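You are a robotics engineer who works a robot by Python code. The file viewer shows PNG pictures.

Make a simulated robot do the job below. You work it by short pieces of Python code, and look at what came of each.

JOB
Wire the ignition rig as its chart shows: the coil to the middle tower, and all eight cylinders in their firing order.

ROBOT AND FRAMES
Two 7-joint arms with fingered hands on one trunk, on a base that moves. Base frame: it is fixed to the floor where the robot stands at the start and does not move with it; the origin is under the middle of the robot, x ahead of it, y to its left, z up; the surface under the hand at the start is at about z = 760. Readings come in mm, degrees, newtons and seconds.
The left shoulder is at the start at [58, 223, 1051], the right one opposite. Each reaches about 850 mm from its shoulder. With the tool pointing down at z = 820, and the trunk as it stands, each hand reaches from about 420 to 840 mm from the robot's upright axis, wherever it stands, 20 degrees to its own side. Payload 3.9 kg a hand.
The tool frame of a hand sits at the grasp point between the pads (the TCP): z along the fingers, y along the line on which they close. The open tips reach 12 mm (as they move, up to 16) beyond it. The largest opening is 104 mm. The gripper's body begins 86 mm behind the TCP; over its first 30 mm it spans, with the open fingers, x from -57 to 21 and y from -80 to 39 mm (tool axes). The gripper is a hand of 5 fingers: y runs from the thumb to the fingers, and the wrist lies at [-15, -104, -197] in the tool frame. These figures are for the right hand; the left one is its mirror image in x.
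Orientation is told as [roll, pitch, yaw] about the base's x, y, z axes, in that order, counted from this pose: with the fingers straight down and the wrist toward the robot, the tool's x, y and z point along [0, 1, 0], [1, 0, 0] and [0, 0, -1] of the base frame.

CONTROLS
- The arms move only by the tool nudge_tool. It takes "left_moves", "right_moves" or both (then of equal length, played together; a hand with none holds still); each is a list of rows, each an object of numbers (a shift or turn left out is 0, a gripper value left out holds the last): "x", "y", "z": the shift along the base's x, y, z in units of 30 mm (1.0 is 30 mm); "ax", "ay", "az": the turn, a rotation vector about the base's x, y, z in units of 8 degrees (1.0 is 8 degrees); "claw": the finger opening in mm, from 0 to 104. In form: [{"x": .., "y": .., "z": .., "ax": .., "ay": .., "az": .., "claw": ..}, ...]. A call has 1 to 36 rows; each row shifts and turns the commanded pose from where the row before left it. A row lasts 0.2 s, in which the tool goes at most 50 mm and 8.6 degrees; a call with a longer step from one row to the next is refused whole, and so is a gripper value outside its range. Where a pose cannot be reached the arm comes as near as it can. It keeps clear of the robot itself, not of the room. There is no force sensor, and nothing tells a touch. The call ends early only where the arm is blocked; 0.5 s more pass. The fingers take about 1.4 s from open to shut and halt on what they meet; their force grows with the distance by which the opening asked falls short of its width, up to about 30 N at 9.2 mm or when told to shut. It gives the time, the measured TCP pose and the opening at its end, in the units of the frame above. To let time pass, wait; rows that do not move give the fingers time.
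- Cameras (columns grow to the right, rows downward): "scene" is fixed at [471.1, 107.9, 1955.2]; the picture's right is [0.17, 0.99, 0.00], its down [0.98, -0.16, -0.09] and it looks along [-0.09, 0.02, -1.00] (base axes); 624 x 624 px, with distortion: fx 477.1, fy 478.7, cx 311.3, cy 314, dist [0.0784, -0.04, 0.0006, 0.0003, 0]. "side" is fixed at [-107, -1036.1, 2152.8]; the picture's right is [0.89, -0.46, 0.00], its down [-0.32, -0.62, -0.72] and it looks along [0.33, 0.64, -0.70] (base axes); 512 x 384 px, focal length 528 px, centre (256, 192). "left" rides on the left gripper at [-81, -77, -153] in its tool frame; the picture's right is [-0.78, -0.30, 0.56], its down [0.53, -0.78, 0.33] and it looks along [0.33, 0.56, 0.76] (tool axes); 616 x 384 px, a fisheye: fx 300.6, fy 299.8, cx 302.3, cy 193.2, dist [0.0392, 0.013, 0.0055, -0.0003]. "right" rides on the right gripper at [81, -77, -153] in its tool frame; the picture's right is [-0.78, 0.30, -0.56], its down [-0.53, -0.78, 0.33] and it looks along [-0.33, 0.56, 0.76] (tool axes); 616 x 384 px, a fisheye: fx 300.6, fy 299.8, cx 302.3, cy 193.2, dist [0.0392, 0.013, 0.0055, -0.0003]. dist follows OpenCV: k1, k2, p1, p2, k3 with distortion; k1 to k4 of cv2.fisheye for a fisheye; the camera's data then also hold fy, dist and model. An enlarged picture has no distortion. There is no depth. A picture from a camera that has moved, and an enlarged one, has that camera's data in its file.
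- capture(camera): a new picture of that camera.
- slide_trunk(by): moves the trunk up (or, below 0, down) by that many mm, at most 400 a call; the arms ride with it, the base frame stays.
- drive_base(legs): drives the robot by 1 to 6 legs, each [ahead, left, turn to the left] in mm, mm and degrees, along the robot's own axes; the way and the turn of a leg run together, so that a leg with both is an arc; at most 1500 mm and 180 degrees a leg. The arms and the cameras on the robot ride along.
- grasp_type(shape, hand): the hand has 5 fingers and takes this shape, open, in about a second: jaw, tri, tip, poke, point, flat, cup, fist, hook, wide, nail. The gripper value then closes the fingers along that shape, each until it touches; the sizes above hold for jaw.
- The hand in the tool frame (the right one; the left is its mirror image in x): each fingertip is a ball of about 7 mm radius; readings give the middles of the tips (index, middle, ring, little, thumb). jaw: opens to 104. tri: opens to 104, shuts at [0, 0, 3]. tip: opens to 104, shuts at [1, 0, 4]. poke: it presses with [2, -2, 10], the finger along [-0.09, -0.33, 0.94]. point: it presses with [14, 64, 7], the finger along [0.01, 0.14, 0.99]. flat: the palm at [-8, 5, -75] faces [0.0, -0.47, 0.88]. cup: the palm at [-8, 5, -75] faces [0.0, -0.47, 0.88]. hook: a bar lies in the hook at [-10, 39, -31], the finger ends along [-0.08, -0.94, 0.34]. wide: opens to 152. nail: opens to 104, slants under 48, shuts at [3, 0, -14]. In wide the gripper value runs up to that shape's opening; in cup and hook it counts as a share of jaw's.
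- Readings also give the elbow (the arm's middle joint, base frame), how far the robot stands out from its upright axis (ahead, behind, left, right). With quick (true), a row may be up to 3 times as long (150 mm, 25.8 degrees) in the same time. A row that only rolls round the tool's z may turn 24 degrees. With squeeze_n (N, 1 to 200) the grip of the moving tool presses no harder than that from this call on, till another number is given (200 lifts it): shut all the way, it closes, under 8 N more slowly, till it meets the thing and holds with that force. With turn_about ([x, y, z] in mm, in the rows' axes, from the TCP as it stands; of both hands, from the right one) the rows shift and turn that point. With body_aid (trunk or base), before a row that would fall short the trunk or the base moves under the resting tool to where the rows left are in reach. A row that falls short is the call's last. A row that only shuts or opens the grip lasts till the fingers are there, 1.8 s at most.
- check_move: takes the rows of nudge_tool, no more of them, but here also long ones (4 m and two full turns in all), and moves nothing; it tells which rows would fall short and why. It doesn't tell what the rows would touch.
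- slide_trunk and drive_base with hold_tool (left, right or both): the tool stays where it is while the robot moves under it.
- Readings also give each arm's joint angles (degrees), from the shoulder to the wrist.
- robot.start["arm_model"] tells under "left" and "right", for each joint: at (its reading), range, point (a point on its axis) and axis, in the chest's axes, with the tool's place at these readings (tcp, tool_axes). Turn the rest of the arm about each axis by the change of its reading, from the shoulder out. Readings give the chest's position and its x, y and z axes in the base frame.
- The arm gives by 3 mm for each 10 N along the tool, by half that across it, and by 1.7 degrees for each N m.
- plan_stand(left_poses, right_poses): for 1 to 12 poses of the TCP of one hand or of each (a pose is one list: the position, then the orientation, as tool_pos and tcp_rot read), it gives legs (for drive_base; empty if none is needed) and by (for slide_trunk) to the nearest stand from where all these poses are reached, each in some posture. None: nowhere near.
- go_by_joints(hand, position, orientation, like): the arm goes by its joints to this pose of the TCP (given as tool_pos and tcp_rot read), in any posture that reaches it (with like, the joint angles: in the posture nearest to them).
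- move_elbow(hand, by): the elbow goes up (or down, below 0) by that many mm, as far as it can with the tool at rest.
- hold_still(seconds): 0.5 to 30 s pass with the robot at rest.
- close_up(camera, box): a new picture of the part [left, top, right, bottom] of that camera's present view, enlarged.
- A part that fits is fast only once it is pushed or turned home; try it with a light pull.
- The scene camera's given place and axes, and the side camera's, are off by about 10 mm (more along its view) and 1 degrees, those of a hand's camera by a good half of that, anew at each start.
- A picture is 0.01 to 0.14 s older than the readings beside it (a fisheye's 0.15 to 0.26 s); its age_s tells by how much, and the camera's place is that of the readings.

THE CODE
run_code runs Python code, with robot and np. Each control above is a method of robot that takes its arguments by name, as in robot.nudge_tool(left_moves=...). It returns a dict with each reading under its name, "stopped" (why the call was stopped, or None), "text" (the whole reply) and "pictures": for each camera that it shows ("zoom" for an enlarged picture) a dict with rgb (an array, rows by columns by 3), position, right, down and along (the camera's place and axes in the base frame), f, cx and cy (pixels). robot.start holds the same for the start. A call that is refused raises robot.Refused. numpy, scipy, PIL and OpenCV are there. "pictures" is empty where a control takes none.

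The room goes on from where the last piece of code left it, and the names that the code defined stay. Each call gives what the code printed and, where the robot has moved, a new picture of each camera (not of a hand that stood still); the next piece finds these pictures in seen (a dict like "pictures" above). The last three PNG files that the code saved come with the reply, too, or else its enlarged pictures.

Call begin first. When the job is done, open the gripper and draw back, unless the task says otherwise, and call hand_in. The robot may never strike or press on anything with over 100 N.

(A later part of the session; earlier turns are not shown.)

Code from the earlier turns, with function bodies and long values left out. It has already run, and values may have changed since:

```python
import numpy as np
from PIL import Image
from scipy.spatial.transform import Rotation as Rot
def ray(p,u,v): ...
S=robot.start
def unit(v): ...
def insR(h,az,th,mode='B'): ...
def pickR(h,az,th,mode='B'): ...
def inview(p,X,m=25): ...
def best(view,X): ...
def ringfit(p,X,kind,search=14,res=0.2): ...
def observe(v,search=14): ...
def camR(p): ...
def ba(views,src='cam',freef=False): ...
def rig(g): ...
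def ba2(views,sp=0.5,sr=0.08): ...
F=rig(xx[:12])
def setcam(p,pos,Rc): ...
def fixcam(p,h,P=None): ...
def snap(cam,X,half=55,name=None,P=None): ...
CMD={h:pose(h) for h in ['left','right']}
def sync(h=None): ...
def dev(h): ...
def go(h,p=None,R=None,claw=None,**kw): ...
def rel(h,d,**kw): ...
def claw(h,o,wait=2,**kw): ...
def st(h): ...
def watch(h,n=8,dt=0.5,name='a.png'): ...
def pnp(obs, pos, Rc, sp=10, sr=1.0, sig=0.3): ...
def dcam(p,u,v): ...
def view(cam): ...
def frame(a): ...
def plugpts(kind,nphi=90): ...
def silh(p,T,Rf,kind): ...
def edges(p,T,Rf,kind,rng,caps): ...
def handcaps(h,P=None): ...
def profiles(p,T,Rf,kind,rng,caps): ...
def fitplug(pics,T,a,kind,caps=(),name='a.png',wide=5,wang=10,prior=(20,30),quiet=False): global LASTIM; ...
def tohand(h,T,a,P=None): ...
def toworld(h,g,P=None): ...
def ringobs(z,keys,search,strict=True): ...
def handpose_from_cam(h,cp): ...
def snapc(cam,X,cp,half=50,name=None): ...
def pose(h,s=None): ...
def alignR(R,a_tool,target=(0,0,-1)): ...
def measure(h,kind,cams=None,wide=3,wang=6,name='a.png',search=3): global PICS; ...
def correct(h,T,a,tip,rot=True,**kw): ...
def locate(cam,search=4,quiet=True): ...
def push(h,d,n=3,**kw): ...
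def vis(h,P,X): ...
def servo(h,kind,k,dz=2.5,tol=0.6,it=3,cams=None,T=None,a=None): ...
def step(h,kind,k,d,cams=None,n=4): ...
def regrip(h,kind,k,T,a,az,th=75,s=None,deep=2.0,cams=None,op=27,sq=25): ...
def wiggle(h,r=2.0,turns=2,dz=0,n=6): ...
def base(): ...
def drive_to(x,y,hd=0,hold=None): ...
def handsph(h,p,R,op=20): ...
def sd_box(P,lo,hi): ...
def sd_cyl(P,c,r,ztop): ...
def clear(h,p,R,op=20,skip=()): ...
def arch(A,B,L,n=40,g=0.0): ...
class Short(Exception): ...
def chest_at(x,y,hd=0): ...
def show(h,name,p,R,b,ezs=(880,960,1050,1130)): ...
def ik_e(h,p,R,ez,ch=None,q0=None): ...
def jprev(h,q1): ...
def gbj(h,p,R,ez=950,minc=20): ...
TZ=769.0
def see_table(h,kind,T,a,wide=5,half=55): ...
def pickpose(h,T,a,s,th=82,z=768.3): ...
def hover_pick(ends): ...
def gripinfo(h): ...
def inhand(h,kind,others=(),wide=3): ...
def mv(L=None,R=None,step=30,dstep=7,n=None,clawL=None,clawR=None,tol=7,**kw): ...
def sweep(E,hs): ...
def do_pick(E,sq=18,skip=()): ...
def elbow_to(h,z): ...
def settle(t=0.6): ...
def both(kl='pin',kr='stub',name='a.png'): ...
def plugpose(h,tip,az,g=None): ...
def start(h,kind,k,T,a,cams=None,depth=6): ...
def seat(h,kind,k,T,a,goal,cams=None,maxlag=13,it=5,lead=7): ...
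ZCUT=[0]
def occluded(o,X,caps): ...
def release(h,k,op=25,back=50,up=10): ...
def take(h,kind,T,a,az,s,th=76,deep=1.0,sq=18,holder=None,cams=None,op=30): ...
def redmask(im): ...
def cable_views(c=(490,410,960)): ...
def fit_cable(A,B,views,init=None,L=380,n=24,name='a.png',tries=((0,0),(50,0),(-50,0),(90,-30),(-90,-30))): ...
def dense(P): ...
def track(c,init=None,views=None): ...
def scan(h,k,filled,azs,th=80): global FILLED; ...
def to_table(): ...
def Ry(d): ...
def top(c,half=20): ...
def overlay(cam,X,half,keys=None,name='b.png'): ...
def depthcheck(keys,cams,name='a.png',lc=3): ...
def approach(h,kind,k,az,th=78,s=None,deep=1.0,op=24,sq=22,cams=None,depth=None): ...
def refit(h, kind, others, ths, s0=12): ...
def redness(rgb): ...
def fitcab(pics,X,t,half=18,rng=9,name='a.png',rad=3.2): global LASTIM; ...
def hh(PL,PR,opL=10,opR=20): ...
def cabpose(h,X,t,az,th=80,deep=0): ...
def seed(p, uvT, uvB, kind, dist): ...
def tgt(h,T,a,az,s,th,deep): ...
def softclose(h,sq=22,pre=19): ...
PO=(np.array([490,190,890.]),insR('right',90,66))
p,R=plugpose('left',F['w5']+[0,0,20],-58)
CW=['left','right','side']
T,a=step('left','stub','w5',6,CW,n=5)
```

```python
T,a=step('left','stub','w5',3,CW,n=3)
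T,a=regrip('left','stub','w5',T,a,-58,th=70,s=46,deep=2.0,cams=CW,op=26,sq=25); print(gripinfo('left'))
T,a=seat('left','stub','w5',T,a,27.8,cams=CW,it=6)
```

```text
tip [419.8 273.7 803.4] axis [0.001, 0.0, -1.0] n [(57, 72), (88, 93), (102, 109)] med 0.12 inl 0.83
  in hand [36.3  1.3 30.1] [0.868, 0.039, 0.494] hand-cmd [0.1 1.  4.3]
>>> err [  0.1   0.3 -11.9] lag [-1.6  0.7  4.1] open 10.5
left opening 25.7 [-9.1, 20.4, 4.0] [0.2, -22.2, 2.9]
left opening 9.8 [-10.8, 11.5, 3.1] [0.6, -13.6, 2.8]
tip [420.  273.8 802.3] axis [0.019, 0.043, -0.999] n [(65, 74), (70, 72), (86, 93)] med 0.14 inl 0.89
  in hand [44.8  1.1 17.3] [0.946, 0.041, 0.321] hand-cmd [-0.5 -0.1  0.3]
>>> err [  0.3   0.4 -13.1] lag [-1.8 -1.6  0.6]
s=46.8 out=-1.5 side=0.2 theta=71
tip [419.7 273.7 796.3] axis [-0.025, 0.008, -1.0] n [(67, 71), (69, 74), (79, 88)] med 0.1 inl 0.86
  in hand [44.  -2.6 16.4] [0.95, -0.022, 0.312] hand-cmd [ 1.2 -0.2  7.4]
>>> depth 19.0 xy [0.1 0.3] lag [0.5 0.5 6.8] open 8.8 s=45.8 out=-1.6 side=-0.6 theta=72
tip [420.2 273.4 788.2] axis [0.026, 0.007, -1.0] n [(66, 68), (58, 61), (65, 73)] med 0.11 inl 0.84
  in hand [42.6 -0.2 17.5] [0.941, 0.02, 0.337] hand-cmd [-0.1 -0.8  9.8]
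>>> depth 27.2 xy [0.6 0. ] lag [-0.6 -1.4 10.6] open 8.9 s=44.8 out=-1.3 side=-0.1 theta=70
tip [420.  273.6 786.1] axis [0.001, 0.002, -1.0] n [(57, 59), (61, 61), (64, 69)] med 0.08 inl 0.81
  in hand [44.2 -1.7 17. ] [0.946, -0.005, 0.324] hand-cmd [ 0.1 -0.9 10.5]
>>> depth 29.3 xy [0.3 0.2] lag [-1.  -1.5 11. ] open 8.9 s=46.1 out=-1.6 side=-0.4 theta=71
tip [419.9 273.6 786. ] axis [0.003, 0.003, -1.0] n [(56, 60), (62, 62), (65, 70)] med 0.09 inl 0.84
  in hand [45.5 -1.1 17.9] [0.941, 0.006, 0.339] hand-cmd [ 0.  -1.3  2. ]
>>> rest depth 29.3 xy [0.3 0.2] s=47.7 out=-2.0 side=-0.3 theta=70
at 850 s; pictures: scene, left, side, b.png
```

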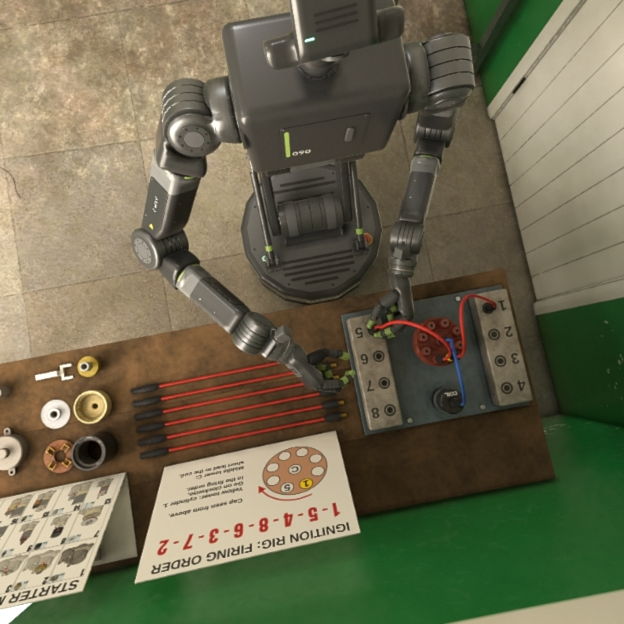

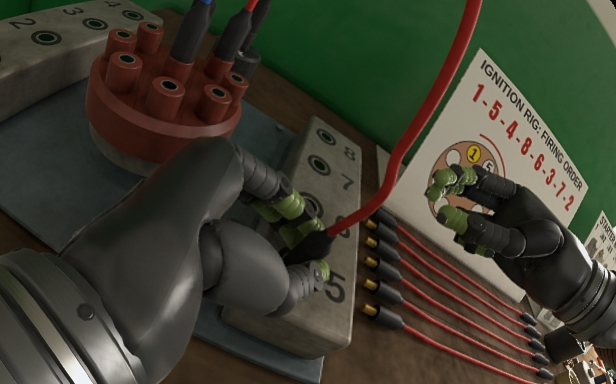

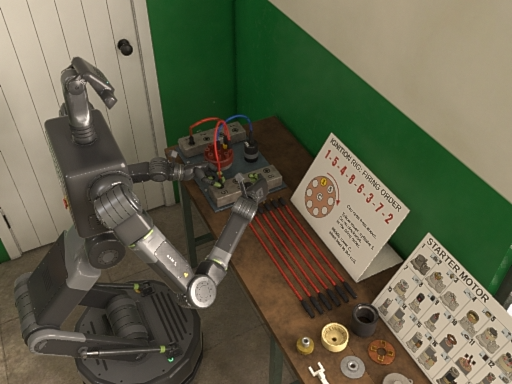

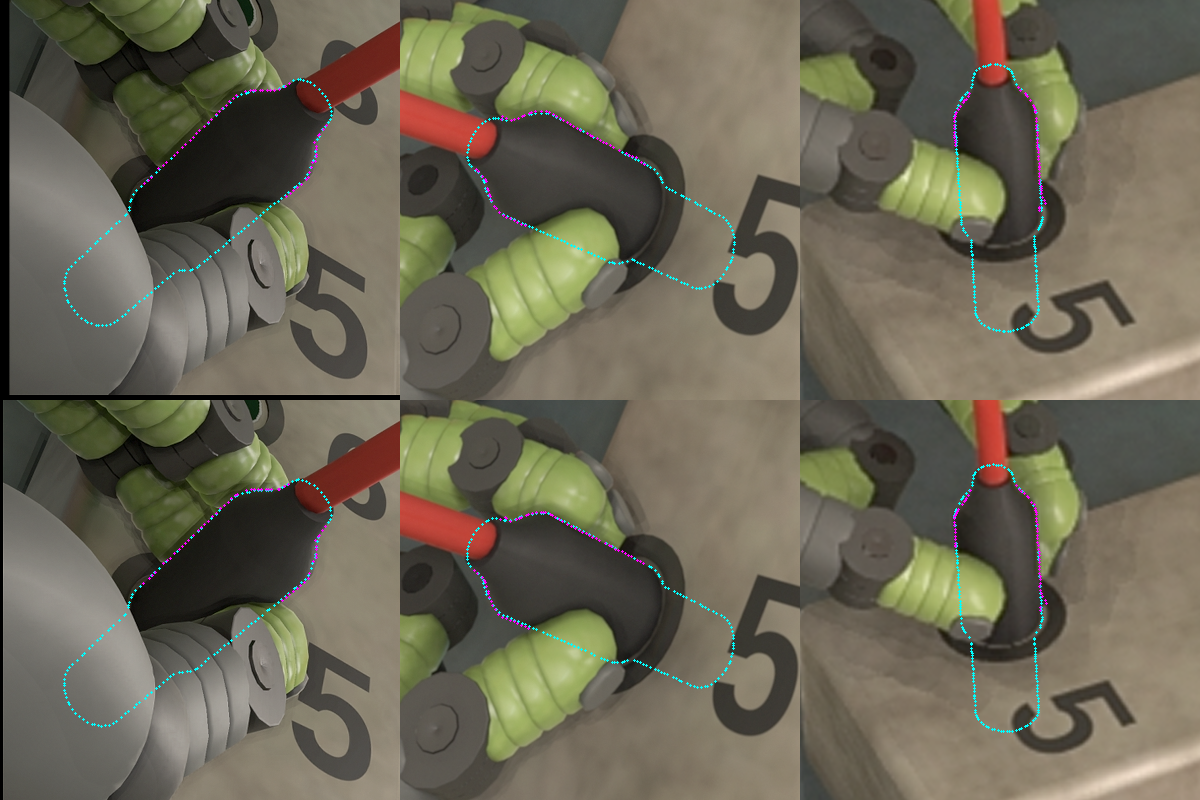

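```python
T,a=seat('left','stub','w5',T,a,30.5,cams=CW,it=1,maxlag=12,lead=10)
release('left','w5',op=26,back=60,up=25); ZCUT[0]=0; settle()
depthcheck(['w5','w1','t5','t1'],['left','right','side'],name='b.png')
track(5,views=cable_views((450,350,950))); 
```

```text
tip [420.  273.6 786.1] axis [0.004, 0.004, -1.0] n [(59, 61), (56, 56), (65, 70)] med 0.09 inl 0.87
  in hand [44.5 -1.4 17.2] [0.945, 0.0, 0.327] hand-cmd [-0.2 -1.2 10. ]
>>> depth 29.3 xy [0.4 0.2] lag [-1.1 -2.4  9.6] open 8.9 s=46.5 out=-1.7 side=-0.4 theta=71
tip [419.9 273.6 786. ] axis [0.009, 0.003, -1.0] n [(56, 60), (48, 50), (51, 56)] med 0.1 inl 0.83
  in hand [45.7 -0.4 17.7] [0.939, 0.013, 0.344] hand-cmd [-0.4 -1.9  2.6]
>>> rest depth 29.4 xy [0.3 0.2] s=47.8 out=-2.5 side=0.0 theta=70
left opening 23.6 [-8.4, 19.3, 5.2] [-0.9, -21.2, 2.1]
w5 [('left', 28.2, 'lat', 0.0, 'tilt', 4.6), ('right', 28.4, 'lat', 0.0, 'tilt', 2.9), ('side', 29.8, 'lat', 0.2, 'tilt', 0.3)]
w1 [('left', 27.6, 'lat', 0.3, 'tilt', 4.6), ('right', 27.4, 'lat', 0.2, 'tilt', 8.6), ('side', 29.0, 'lat', 0.3, 'tilt', 0.6)]
t5 [('left', 14.1, 'lat', 0.1, 'tilt', 12.1), ('right', 15.3, 'lat', 0.1, 'tilt', 5.8), ('side', 15.6, 'lat', 0.3, 'tilt', 1.0)]
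t1 [('left', 13.2, 'lat', 0.2, 'tilt', 12.5), ('right', 16.5, 'lat', 0.1, 'tilt', 0.2), ('side', 16.0, 'lat', 0.0, 'tilt', 0.4)]
[[514, 398, 910], [508, 396, 959], [493, 387, 1004], [465, 361, 1031], [434, 326, 1024], [420, 300, 989], [418, 286, 945], [418, 273, 901], [420, 273, 856]] 84
at 860 s; pictures: scene, left, side, b.png, a.png
```

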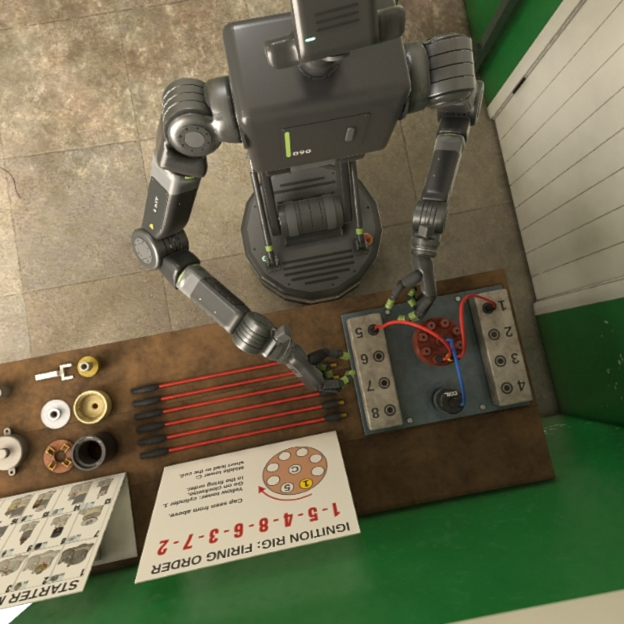

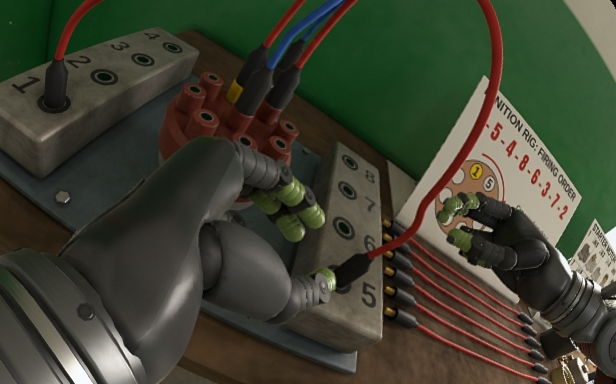

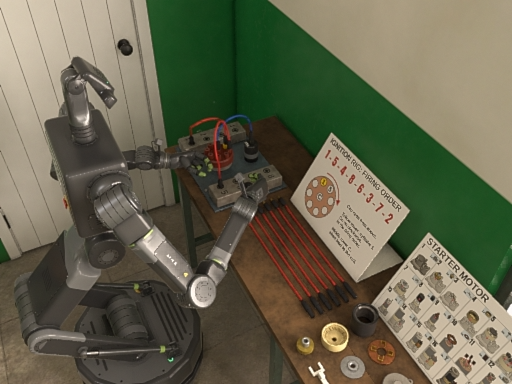

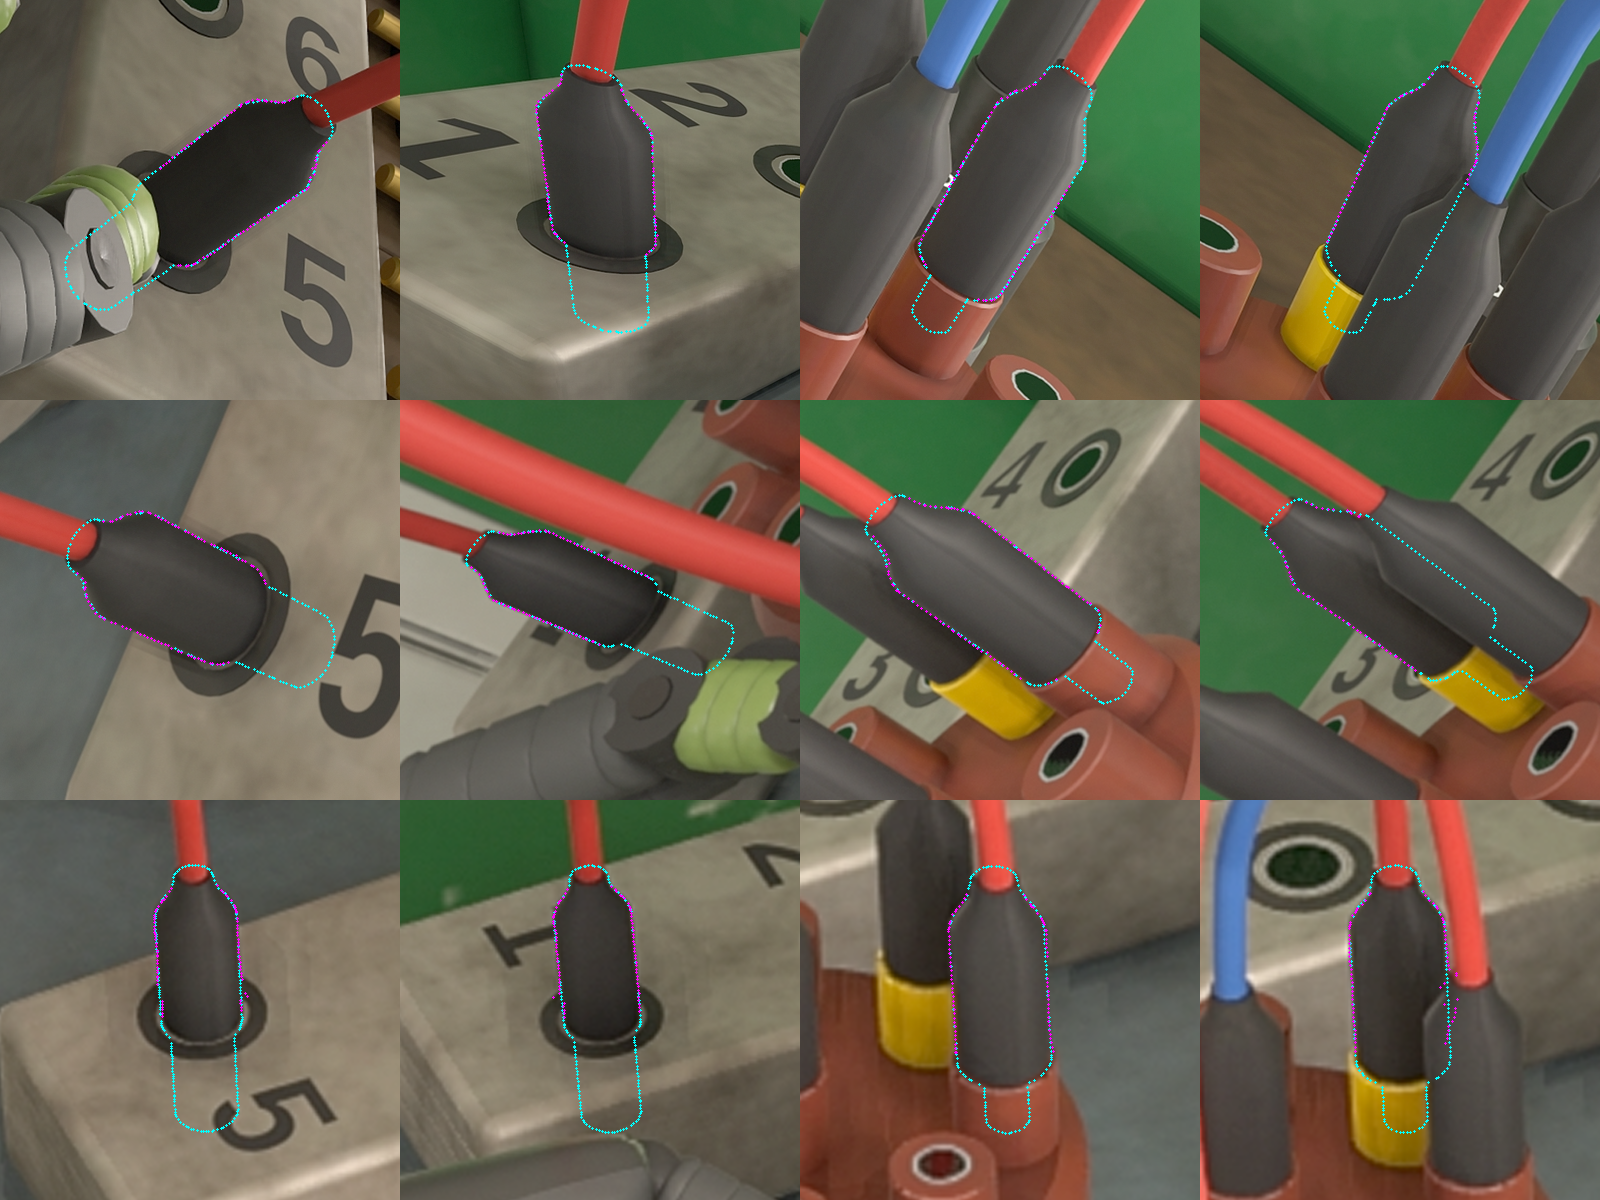

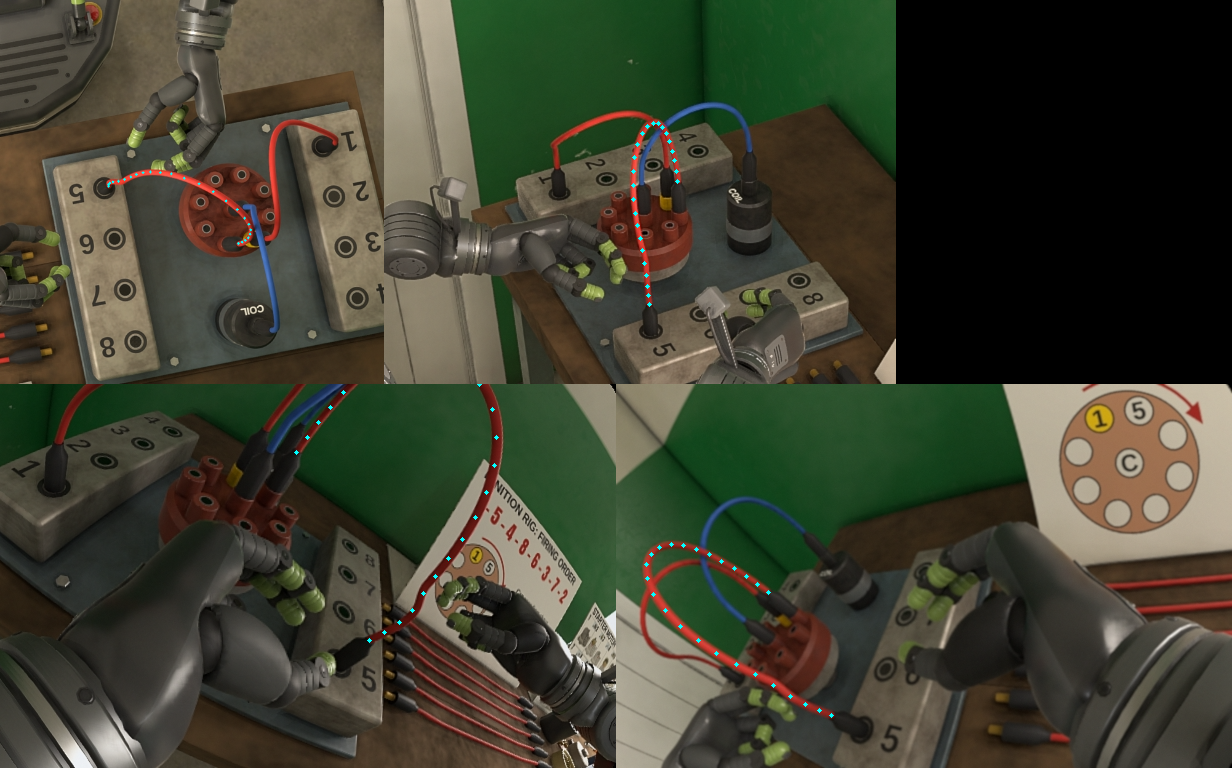

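```python
scan('right','t4',[],range(-100,-45,8),th=78)
scan('left','t8',['t4','t7','t2'],range(170,225,10),th=76)
Rr=insR('right',90,60); pr_=np.array([450,-215,880.]); aw=Rr@np.array([-np.sin(np.radians(82)),0,np.cos(np.radians(82))]); Tw=pr_+Rr@np.array([0,-1,3.6])+aw*14
for az in (-45,-60,-75):
    PL=tgt('left',Tw,aw,az,45,72,1); print(az,hh(PL,(pr_,Rr),30,6),clear('left',*PL)); show('left',str(az),*PL,(-20,-220),ezs=(860,920,1000))
show('right','ho',pr_,Rr,(-20,-220),ezs=(880,960,1040))
show('right','pick',[453,-318,772],pickR('right',-90,82),(-20,-220),ezs=(960,1020,1100))
def tiltR(phi,t): return Rot.from_rotvec(np.radians(t)*np.array([-np.sin(np.radians(phi)),np.cos(np.radians(phi)),0])).as_matrix()
for phi in (90,45,0,-45,-90,-125):
    show('left','tilt%d'%phi,[480,-150,1190],tiltR(phi,28)@insR('left',-60,72),(-20,-220),ezs=(920,1000,1080))
```

```text
right t4 [] -100:w5 3/cab5 -27 | -92:t5 6/cab5 -15 | -84:t5 4/cab5 2 | -76:t5 2/cab5 8 | -68:t5 1/cab5 6 | -60:t5 -0/cab5 5 | -52:t5 -2/cab5 4
left t8 ['t4', 't7', 't2'] 170:t6 5/cabb 14 | 180:t6 5/cabb 16 | 190:t6 4/cabb 18 | 200:t6 4/cab5 14 | 210:t6 4/cab5 0 | 220:t6 4/cab5 -13
-45 (6.2, [9.0, 22.0, 4.0], [9.0, 10.0, 4.0]) [('table', 89.2), ('chart', 229.5), ('headR', 340.7), ('w5', 373.2)]
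left -45 [14, 24, -50, 119, -37, -53, 161] e0 m11 el[73, 123, 860] | [24, 30, -62, 119, -37, -60, 172] e1 m0 el[116, 152, 888] | [25, 30, -63, 119, -37, -61, 172] e2 m0 el[118, 154, 890]
-60 (4.5, [9.0, 22.0, 4.0], [9.0, 10.0, 4.0]) [('table', 84.3), ('chart', 224.4), ('headR', 292.9), ('w5', 330.9)]
left -60 [9, 26, -39, 116, -26, -27, 149] e0 m22 el[48, 135, 860] | [21, 35, -55, 116, -38, -35, 172] e0 m0 el[95, 179, 896] | [21, 36, -55, 116, -37, -36, 172] e2 m0 el[98, 181, 899]
-75 (3.3, [9.0, 22.0, 4.0], [9.0, 12.0, -0.0]) [('table', 81.8), ('chart', 216.6), ('headR', 239.3), ('w5', 277.2)]
left -75 [9, 25, -31, 108, 44, -10, 77] e0 m5 el[48, 135, 860] | [19, 36, -47, 108, -39, -10, 172] e0 m0 el[89, 186, 899] | [20, 37, -48, 109, -39, -10, 172] e2 m0 el[92, 189, 902]
right ho [23, 25, -33, 109, 45, -44, 59] e0 m35 el[117, -573, 880] | [42, 40, -62, 109, 35, -28, 90] e0 m23 el[171, -641, 960] | [65, 44, -91, 109, 8, -21, 132] e0 m16 el[217, -658, 1040]
right pick [50, 28, -72, 104, 16, -86, 66] e0 m29 el[222, -581, 960] | [65, 30, -90, 104, 25, -81, 79] e0 m34 el[258, -590, 1020] | [83, 27, -114, 104, 34, -73, 95] e0 m33 el[295, -574, 1100]
left tilt90 [40, 19, -18, 132, 22, -69, 123] e0 m12 el[203, 105, 920] | [52, 40, -37, 132, 20, -60, 149] e0 m12 el[208, 203, 1000] | [70, 51, -59, 132, 15, -55, 169] e0 m3 el[207, 246, 1080]
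left tilt45 [52, -3, -2, 125, 26, -108, 104] e0 m7 el[259, -13, 956] | [58, 25, -22, 125, 44, -90, 129] e0 m19 el[255, 137, 1000] | [71, 43, -43, 125, 52, -73, 145] e0 m19 el[236, 219, 1080]
left tilt0 [67, 12, -17, 115, 41, -115, 110] e2 m0 el[297, 69, 1034] | [67, 13, -17, 114, 42, -115, 110] e1 m0 el[298, 71, 1037] | [75, 27, -31, 114, 56, -102, 122] e0 m13 el[287, 144, 1080]
left tilt-45 [73, 16, -27, 115, 38, -115, 98] e4 m0 el[304, 87, 1067] | [74, 17, -28, 114, 39, -115, 99] e2 m0 el[305, 90, 1071] | [76, 19, -30, 114, 42, -114, 101] e0 m1 el[304, 100, 1080]
left tilt-90 [56, -11, -8, 125, -2, -111, 51] e1 m4 el[269, -65, 982] | [61, 6, -20, 125, 14, -110, 72] e0 m5 el[287, 32, 1000] | [75, 29, -40, 125, 34, -98, 98] e0 m17 el[282, 152, 1080]
left tilt-125 [44, -7, -8, 132, 5, -90, 51] e0 m12 el[229, -42, 927] | [57, 28, -32, 132, 17, -82, 91] e0 m12 el[249, 148, 1000] | [72, 42, -51, 132, 21, -75, 110] e0 m12 el[243, 211, 1080]
at 860 s; pictures: none, as the robot has not moved
```

```python
def pathclear(h,p1,R1,op=26,n=8,p0=None,R0=None,skip=()):
    p0=CMD[h][0] if p0 is None else np.array(p0,float); R0=CMD[h][1] if R0 is None else R0; rv=Rot.from_matrix(R1@R0.T).as_rotvec()
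    o=[clear(h,p0+(np.array(p1)-p0)*f,Rot.from_rotvec(rv*f).as_matrix()@R0,op,skip)[0] for f in np.linspace(0,1,n)]
    return min(o,key=lambda c:c[1])
st('left')
w1=(np.array([355,315,930.]),insR('left',-60,70)); w2=(np.array([370,290,1100.]),insR('left',-75,65))
print(pathclear('left',*w1),pathclear('left',*w2,p0=w1[0],R0=w1[1]))
go('left',*w1,step=12); go('left',*w2,step=20); st('left')
go('right',[440,100,1000],insR('right',90,50),step=20)
drive_to(-20,-220)
gbj('right',[450,-315,940],pickR('right',-90,82),ez=1020)
```

```text
left cmd [388.5 327.6 857.4] [-70.   0.  32.] dev [0.3 0.6 4.3] [-0.1  0.2  0.1] open 23.6 tips [-8.4, 19.3, 5.2] [-0.9, -21.2, 2.1] q [-16, 26, -16, 130, 0, -29, 97] elb [-64, 571, 873]
('cap', 18.8) ('cab5', 29.8)
left cmd [355. 315. 930.] [-70.   0.  30.] dev [ 0.1 -0.2 -1. ] [0.  0.1 0.2] open 23.6 tips [-8.4, 19.3, 5.2] [-0.9, -21.2, 2.1] q [-17, 28, -16, 144, 2, -42, 96] elb [-66, 580, 877]
['left hand out of reach, approached as far as the arm can: row 7 (row 7: joint 4 at its end (1 is at the shoulder); short by 4.0 mm and 0.0 degrees)', "left joints allow a turn about the tool's z of: [290.0, 0.0]"]
Traceback (most recent call last):
  File "code132", line 9, in <module>
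    go('left',*w1,step=12); go('left',*w2,step=20); st('left')
    ~~^^^^^^^^^^^^^^^^^^^^
  File "code19", line 24, in go
    return mv(**({'L':(p,R),'clawL':claw} if h=='left' else {'R':(p,R),'clawR':claw}),**kw)
  File "code62", line 22, in mv
    print([l for l in r['text'].split('\n') if not l.startswith(('left_','right_','chest','time','trunk','robot x','stands'))]); raise Short(str(bad))
                                                                                                                                 ^^^^^^^^^^^^^^^^^^^^^
Short: [('left', array([ 0.1, -0.2, -1. ]), array([0. , 0.1, 0.2]))]
at 861 s; pictures: scene, left, side
```

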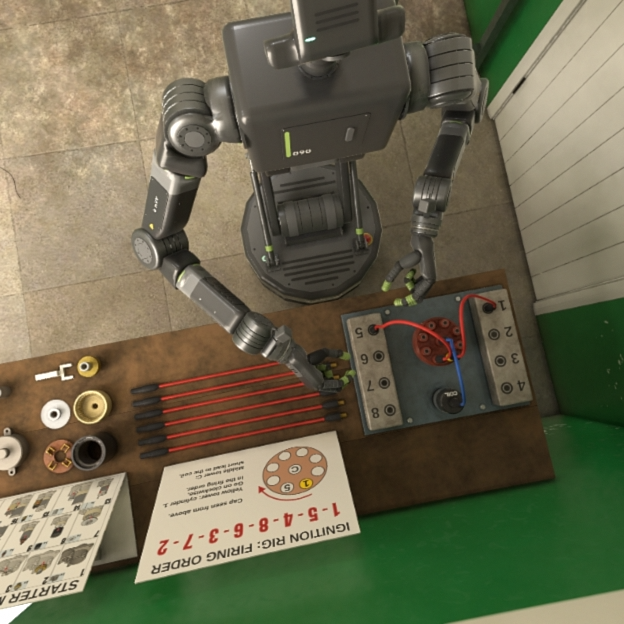

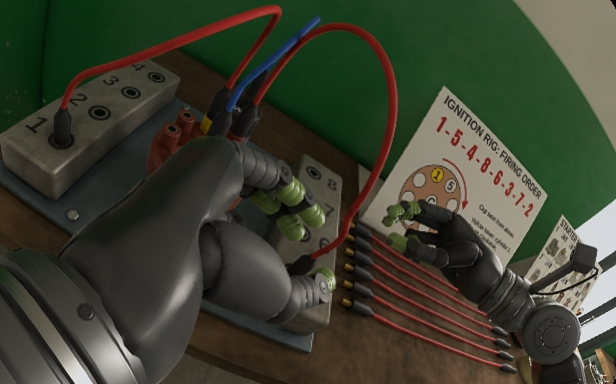

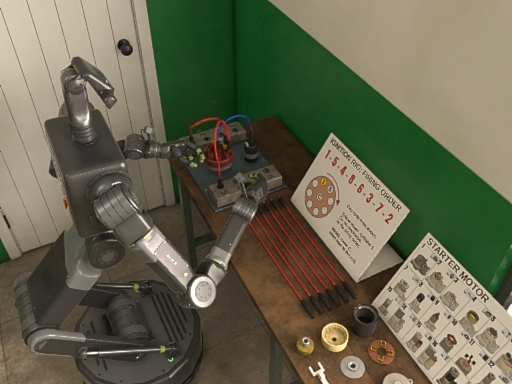

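```python
go('right',[470,150,980],insR('right',90,55),step=20)
drive_to(-130,208)
go('left',[320,290,1100],insR('left',-75,62),step=20); st('left')
drive_to(-130,-220); drive_to(-20,-220)
gbj('right',[450,-315,940],pickR('right',-90,82),ez=1020); st('left')
```

```text
base [-132.2  210.1   -0.1]
left cmd [ 320.  290. 1100.] [-62.   0.  15.] dev [ -85.8   23.8 -171.7] [-7.3 -3.  14.8] open 23.6 tips [-8.4, 19.3, 5.2] [-0.9, -21.2, 2.1] q [-16, 28, -16, 144, 2, -42, 96] elb [-188, 581, 876]
['left hand out of reach, approached as far as the arm can: row 1 (row 1: joint 4 at its end (1 is at the shoulder); short by 18.0 mm and 2.0 degrees)', "left joints allow a turn about the tool's z of: [290.0, 0.0]"]
Traceback (most recent call last):
  File "code133", line 4, in <module>
    go('left',[320,290,1100],insR('left',-75,62),step=20); st('left')
    ~~^^^^^^^^^^^^^^^^^^^^^^^^^^^^^^^^^^^^^^^^^^^^^^^^^^^
  File "code19", line 24, in go
    return mv(**({'L':(p,R),'clawL':claw} if h=='left' else {'R':(p,R),'clawR':claw}),**kw)
  File "code62", line 22, in mv
    print([l for l in r['text'].split('\n') if not l.startswith(('left_','right_','chest','time','trunk','robot x','stands'))]); raise Short(str(bad))
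                                                                                                                                 ^^^^^^^^^^^^^^^^^^^^^
Short: [('left', array([ -85.8,   23.8, -171.7]), array([-7.3, -3. , 14.8]))]
at 867 s; pictures: scene, right, left, side
```

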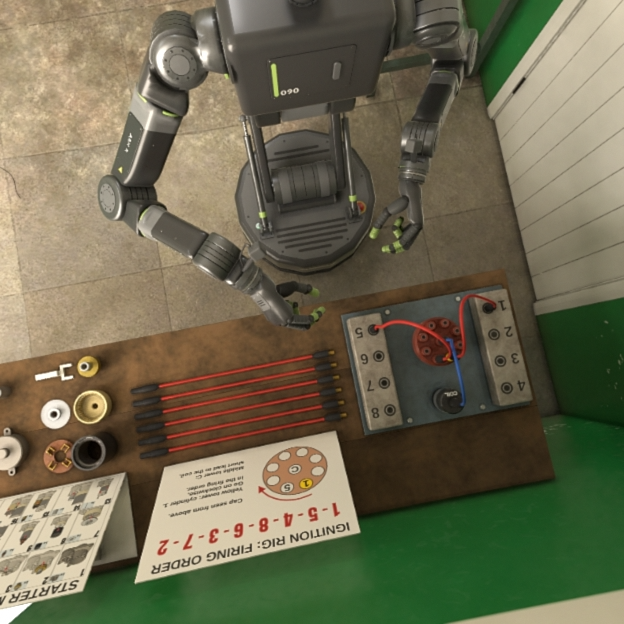

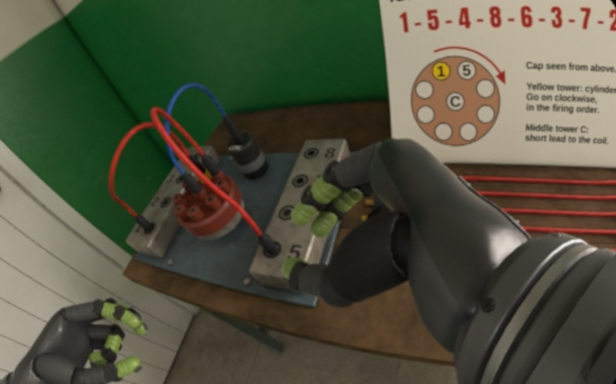

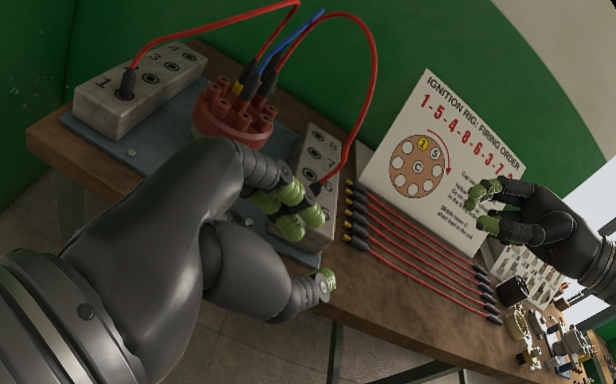

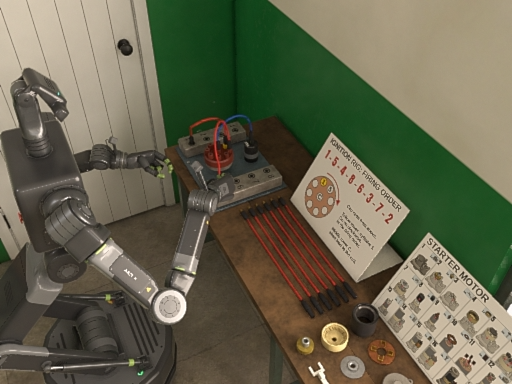

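```python
go('left',[320,300,935],insR('left',-62,70),step=15); go('left',[335,270,1080],insR('left',-70,65),step=20); st('left')
drive_to(-130,-220); drive_to(-20,-220)
gbj('right',[450,-315,940],pickR('right',-90,82),ez=1020); st('left')
```

```text
left cmd [ 335.  270. 1080.] [-65.   0.  20.] dev [ 0.2 -0.9  2.7] [ 0.1 -0.1  0. ] open 23.6 tips [-8.4, 19.3, 5.2] [-0.9, -21.2, 2.1] q [37, 27, -22, 134, 32, -77, 95] elb [73, 572, 920]
base [-131.8 -206.6   -0.2]
base [ -18.4 -216.2   -0.3]
like [  64.   26.  -61.  115.   32. -108.   61.] e 0.0 margin 7 clear (('table', 153.1), array([ 448., -283.,  928.]))
right cmd [ 450. -315.  940.] [-8.  0.  0.] dev [ 1.3 -0.4  1.4] [-0.2  0.2  0. ] open 23.7 tips [8.9, 17.9, 3.1] [0.4, -19.8, 3.8] q [65, 26, -61, 115, 32, -108, 61] elb [272, -572, 1022]
left cmd [ 448.3 -159.8 1082.3] [-65.   -0.1  20.1] dev [ 0.3  0.4 -0.2] [-0. -0. -0.] open 23.6 tips [-8.4, 19.3, 5.2] [-0.9, -21.2, 2.1] q [36, 27, -22, 134, 32, -77, 95] elb [184, 145, 921]
at 881 s; pictures: scene, right, left, side
```

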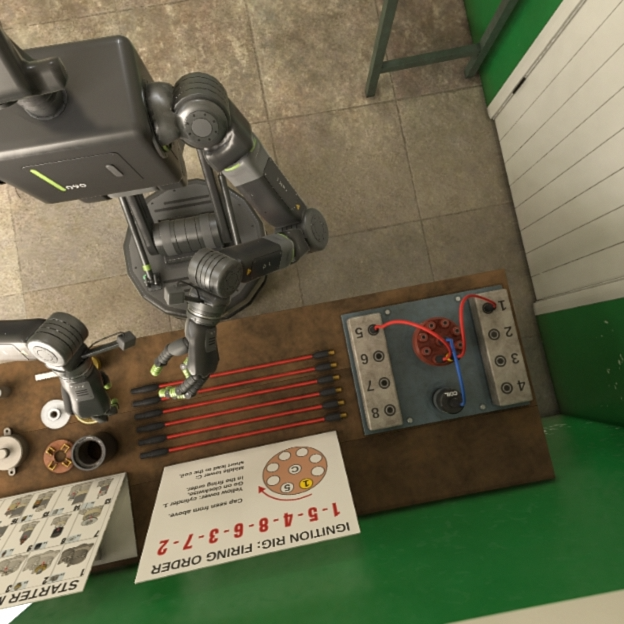

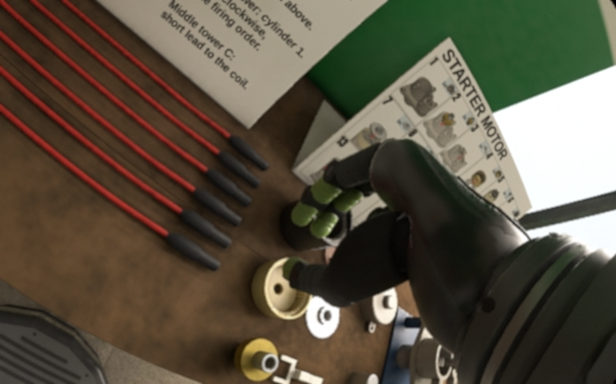

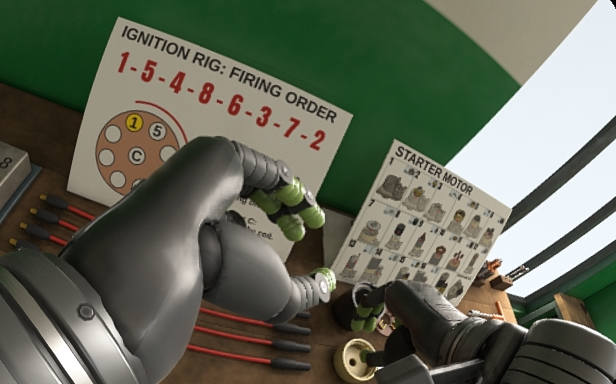

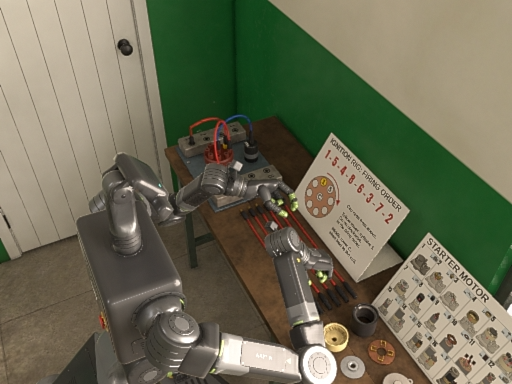

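```python
ZCUT[0]=0
pr=view('right'); o,d=ray(pr,219,268); T0=o+d*(TZ-o[2])/d[2]; o,d=ray(pr,168,235); J0=o+d*(TZ-o[2])/d[2]; print(T0,J0)
E=hover_pick({'right':('stub',T0,unit(T0-J0),14)})
sweep(E,['right']); print(E)
```

```text
[ 453.6 -337.8  769. ] [ 453.6 -267.2  769. ]
right plug [ 453.4 -330.3  768.6] [0.035, -0.995, -0.094] -> on table [ 453.2 -330.1  769. ] [-0.002, -1.0, 0.0]
right cmd [ 454.1 -323.3  831.9] [-8.  0. -0.] dev [0.8 1.8 1.7] [0.  0.3 0. ] open 27.0 tips [10.1, 20.2, 4.4] [-0.7, -20.7, 3.4] q [54, 29, -67, 111, 21, -95, 62] elb [237, -586, 974]
right plug [ 430.9 -328.6  768.7] [-0.115, -0.991, -0.072] -> on table [ 430.7 -328.4  769. ] [-0.165, -0.986, 0.0]
right cmd [ 425.9 -316.4  776.7] [-8.   0.  -0.1] dev [ 1.3  0.8 -0.4] [0.  0.3 0.1] open 27.1 tips [10.1, 20.2, 4.4] [-0.7, -20.7, 3.4] q [48, 29, -71, 111, 14, -91, 67] elb [216, -585, 949]
{'right': ('stub', array([ 430.7, -328.4,  769. ]), array([-0.2, -1. ,  0. ]), 14)}
at 888 s; pictures: scene, right, side, a.png, b.png
```

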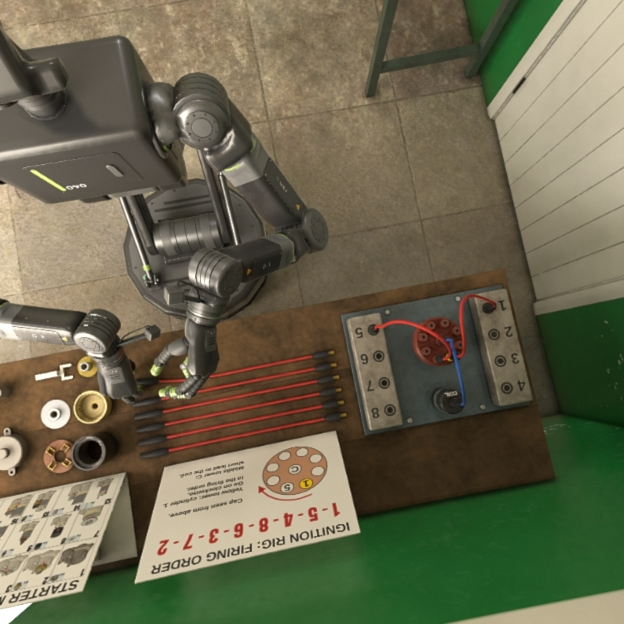

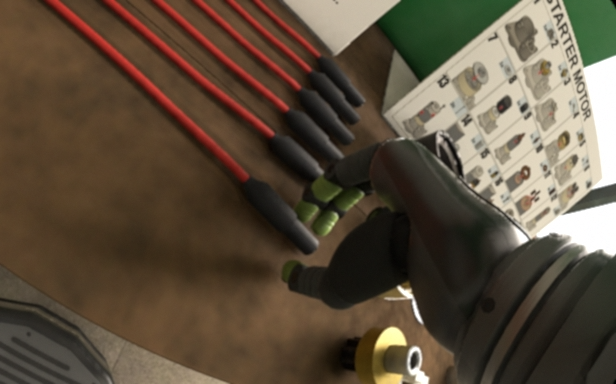

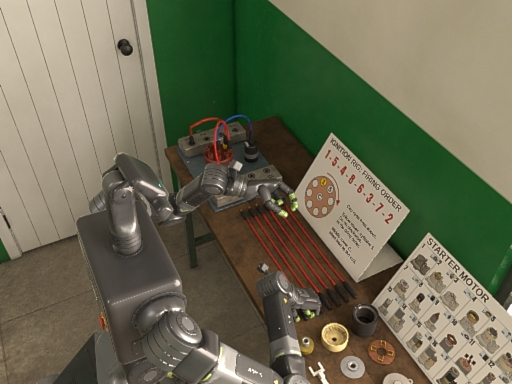

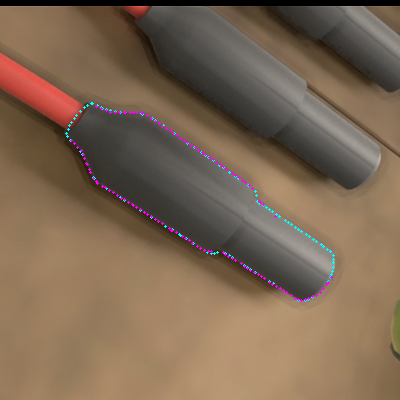

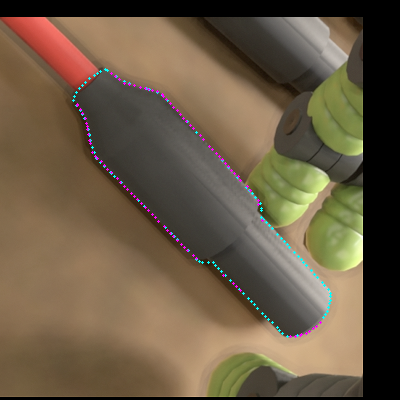

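```python
E['right']=('stub',E['right'][1],E['right'][2],13)
do_pick(E,sq=24)
```

```text
right cmd [ 433.7 -316.2  770.7] [-8.   0.  -9.5] dev [1.5 0.  2.1] [ 0.1 -0.2  0.1] open 27.3 tips [8.5, 19.4, 3.9] [-0.7, -20.7, 3.4] q [48, 25, -71, 106, 12, -96, 73] elb [221, -567, 948]
right cmd [ 433.7 -316.2  800.7] [-8.   0.  -9.5] dev [ 0.7 -0.7 -0.8] [-0.1  0.1  0.1] open 7.4 tips [9.4, 9.5, 4.0] [0.2, -12.0, 3.1] q [49, 25, -69, 109, 14, -100, 72] elb [227, -566, 952]
  in hand right [-13.1   0.2   9.9] [-0.961, 0.082, 0.265] s=14.4 out=2.6 side=0.0 theta=75
at 894 s; pictures: scene, right, side, a.png
```

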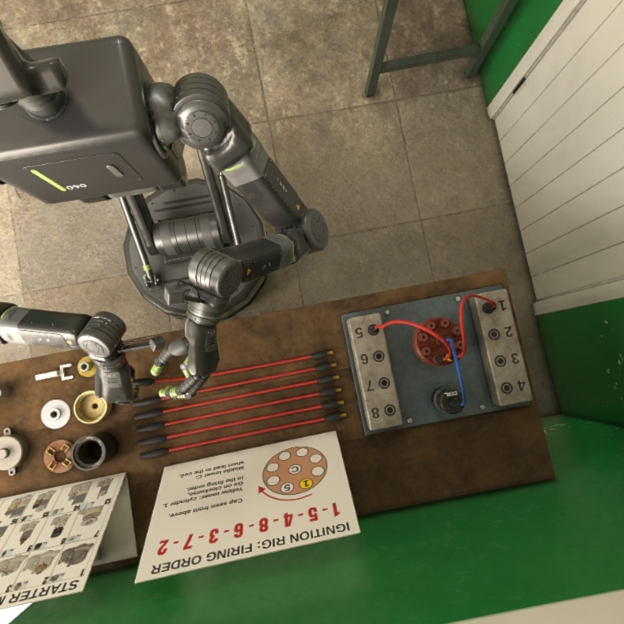

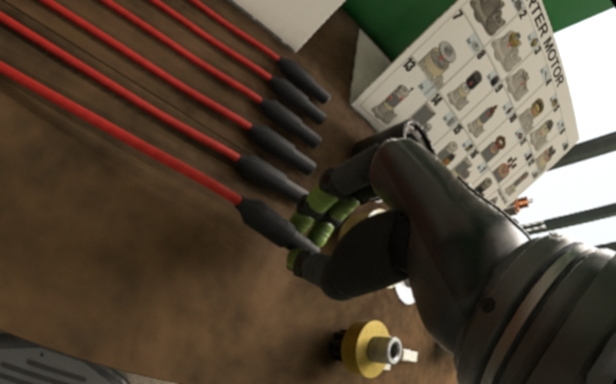

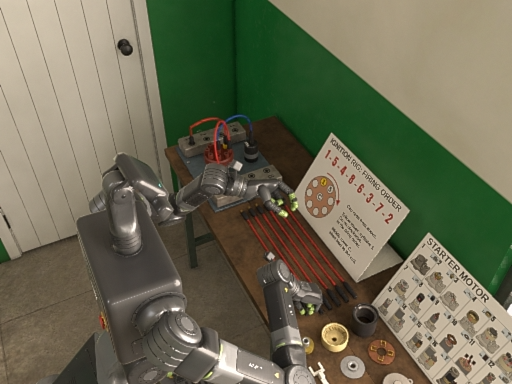

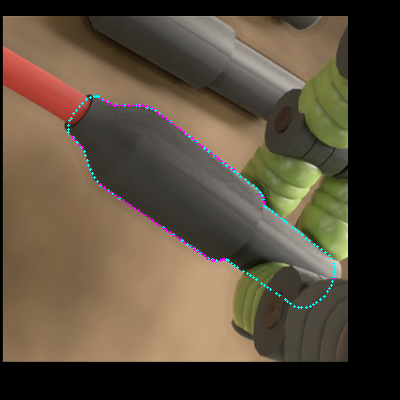

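```python
go('right',[436,-295,850],insR('right',86,20),step=10,dstep=4)
mv(L=([385,-150,1010],insR('left',-55,72)),R=([440,-255,885],insR('right',90,52)),step=10,dstep=4); settle()
elbow_to('left',860)
T,a=inhand('right','stub',['left'],wide=4); Image.fromarray(LASTIM).save('a.png'); print(T,a); st('left'); st('right')
```

```text
left cmd [ 385. -150. 1010.] [-72.   0.  35.] dev [26.3 -3.5 28.9] [ 2.5  1.2 -5.9] open 23.6 tips [-8.4, 19.3, 5.2] [-0.9, -21.2, 2.1] q [20, 25, -24, 144, 11, -74, 101] elb [113, 130, 874]
right cmd [ 440. -255.  885.] [52.  0.  0.] dev [ -1.6 -12.4  -9.4] [-9.4  0.4 -1.3] open 7.2 tips [8.8, 8.5, 3.6] [-1.0, -12.4, 3.6] q [35, 40, -47, 118, 37, -54, 75] elb [148, -644, 943]
['left hand out of reach, approached as far as the arm can: row 7 (row 7: joint 4 at its end (1 is at the shoulder); short by 10.0 mm and 2.0 degrees)', "left joints allow a turn about the tool's z of: [340.0, -70.0]", "right joints allow a turn about the tool's z of: [120.0, -30.0]"]
Traceback (most recent call last):
  File "code137", line 3, in <module>
    mv(L=([385,-150,1010],insR('left',-55,72)),R=([440,-255,885],insR('right',90,52)),step=10,dstep=4); settle()
    ~~^^^^^^^^^^^^^^^^^^^^^^^^^^^^^^^^^^^^^^^^^^^^^^^^^^^^^^^^^^^^^^^^^^^^^^^^^^^^^^^^^^^^^^^^^^^^^^^^
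  File "code62", line 22, in mv
    print([l for l in r['text'].split('\n') if not l.startswith(('left_','right_','chest','time','trunk','robot x','stands'))]); raise Short(str(bad))
                                                                                                                                 ^^^^^^^^^^^^^^^^^^^^^
Short: [('left', array([26.3, -3.5, 28.9]), array([ 2.5,  1.2, -5.9])), ('right', array([ -1.6, -12.4,  -9.4]), array([-9.4,  0.4, -1.3]))]
at 898 s; pictures: scene, right, left, side
```

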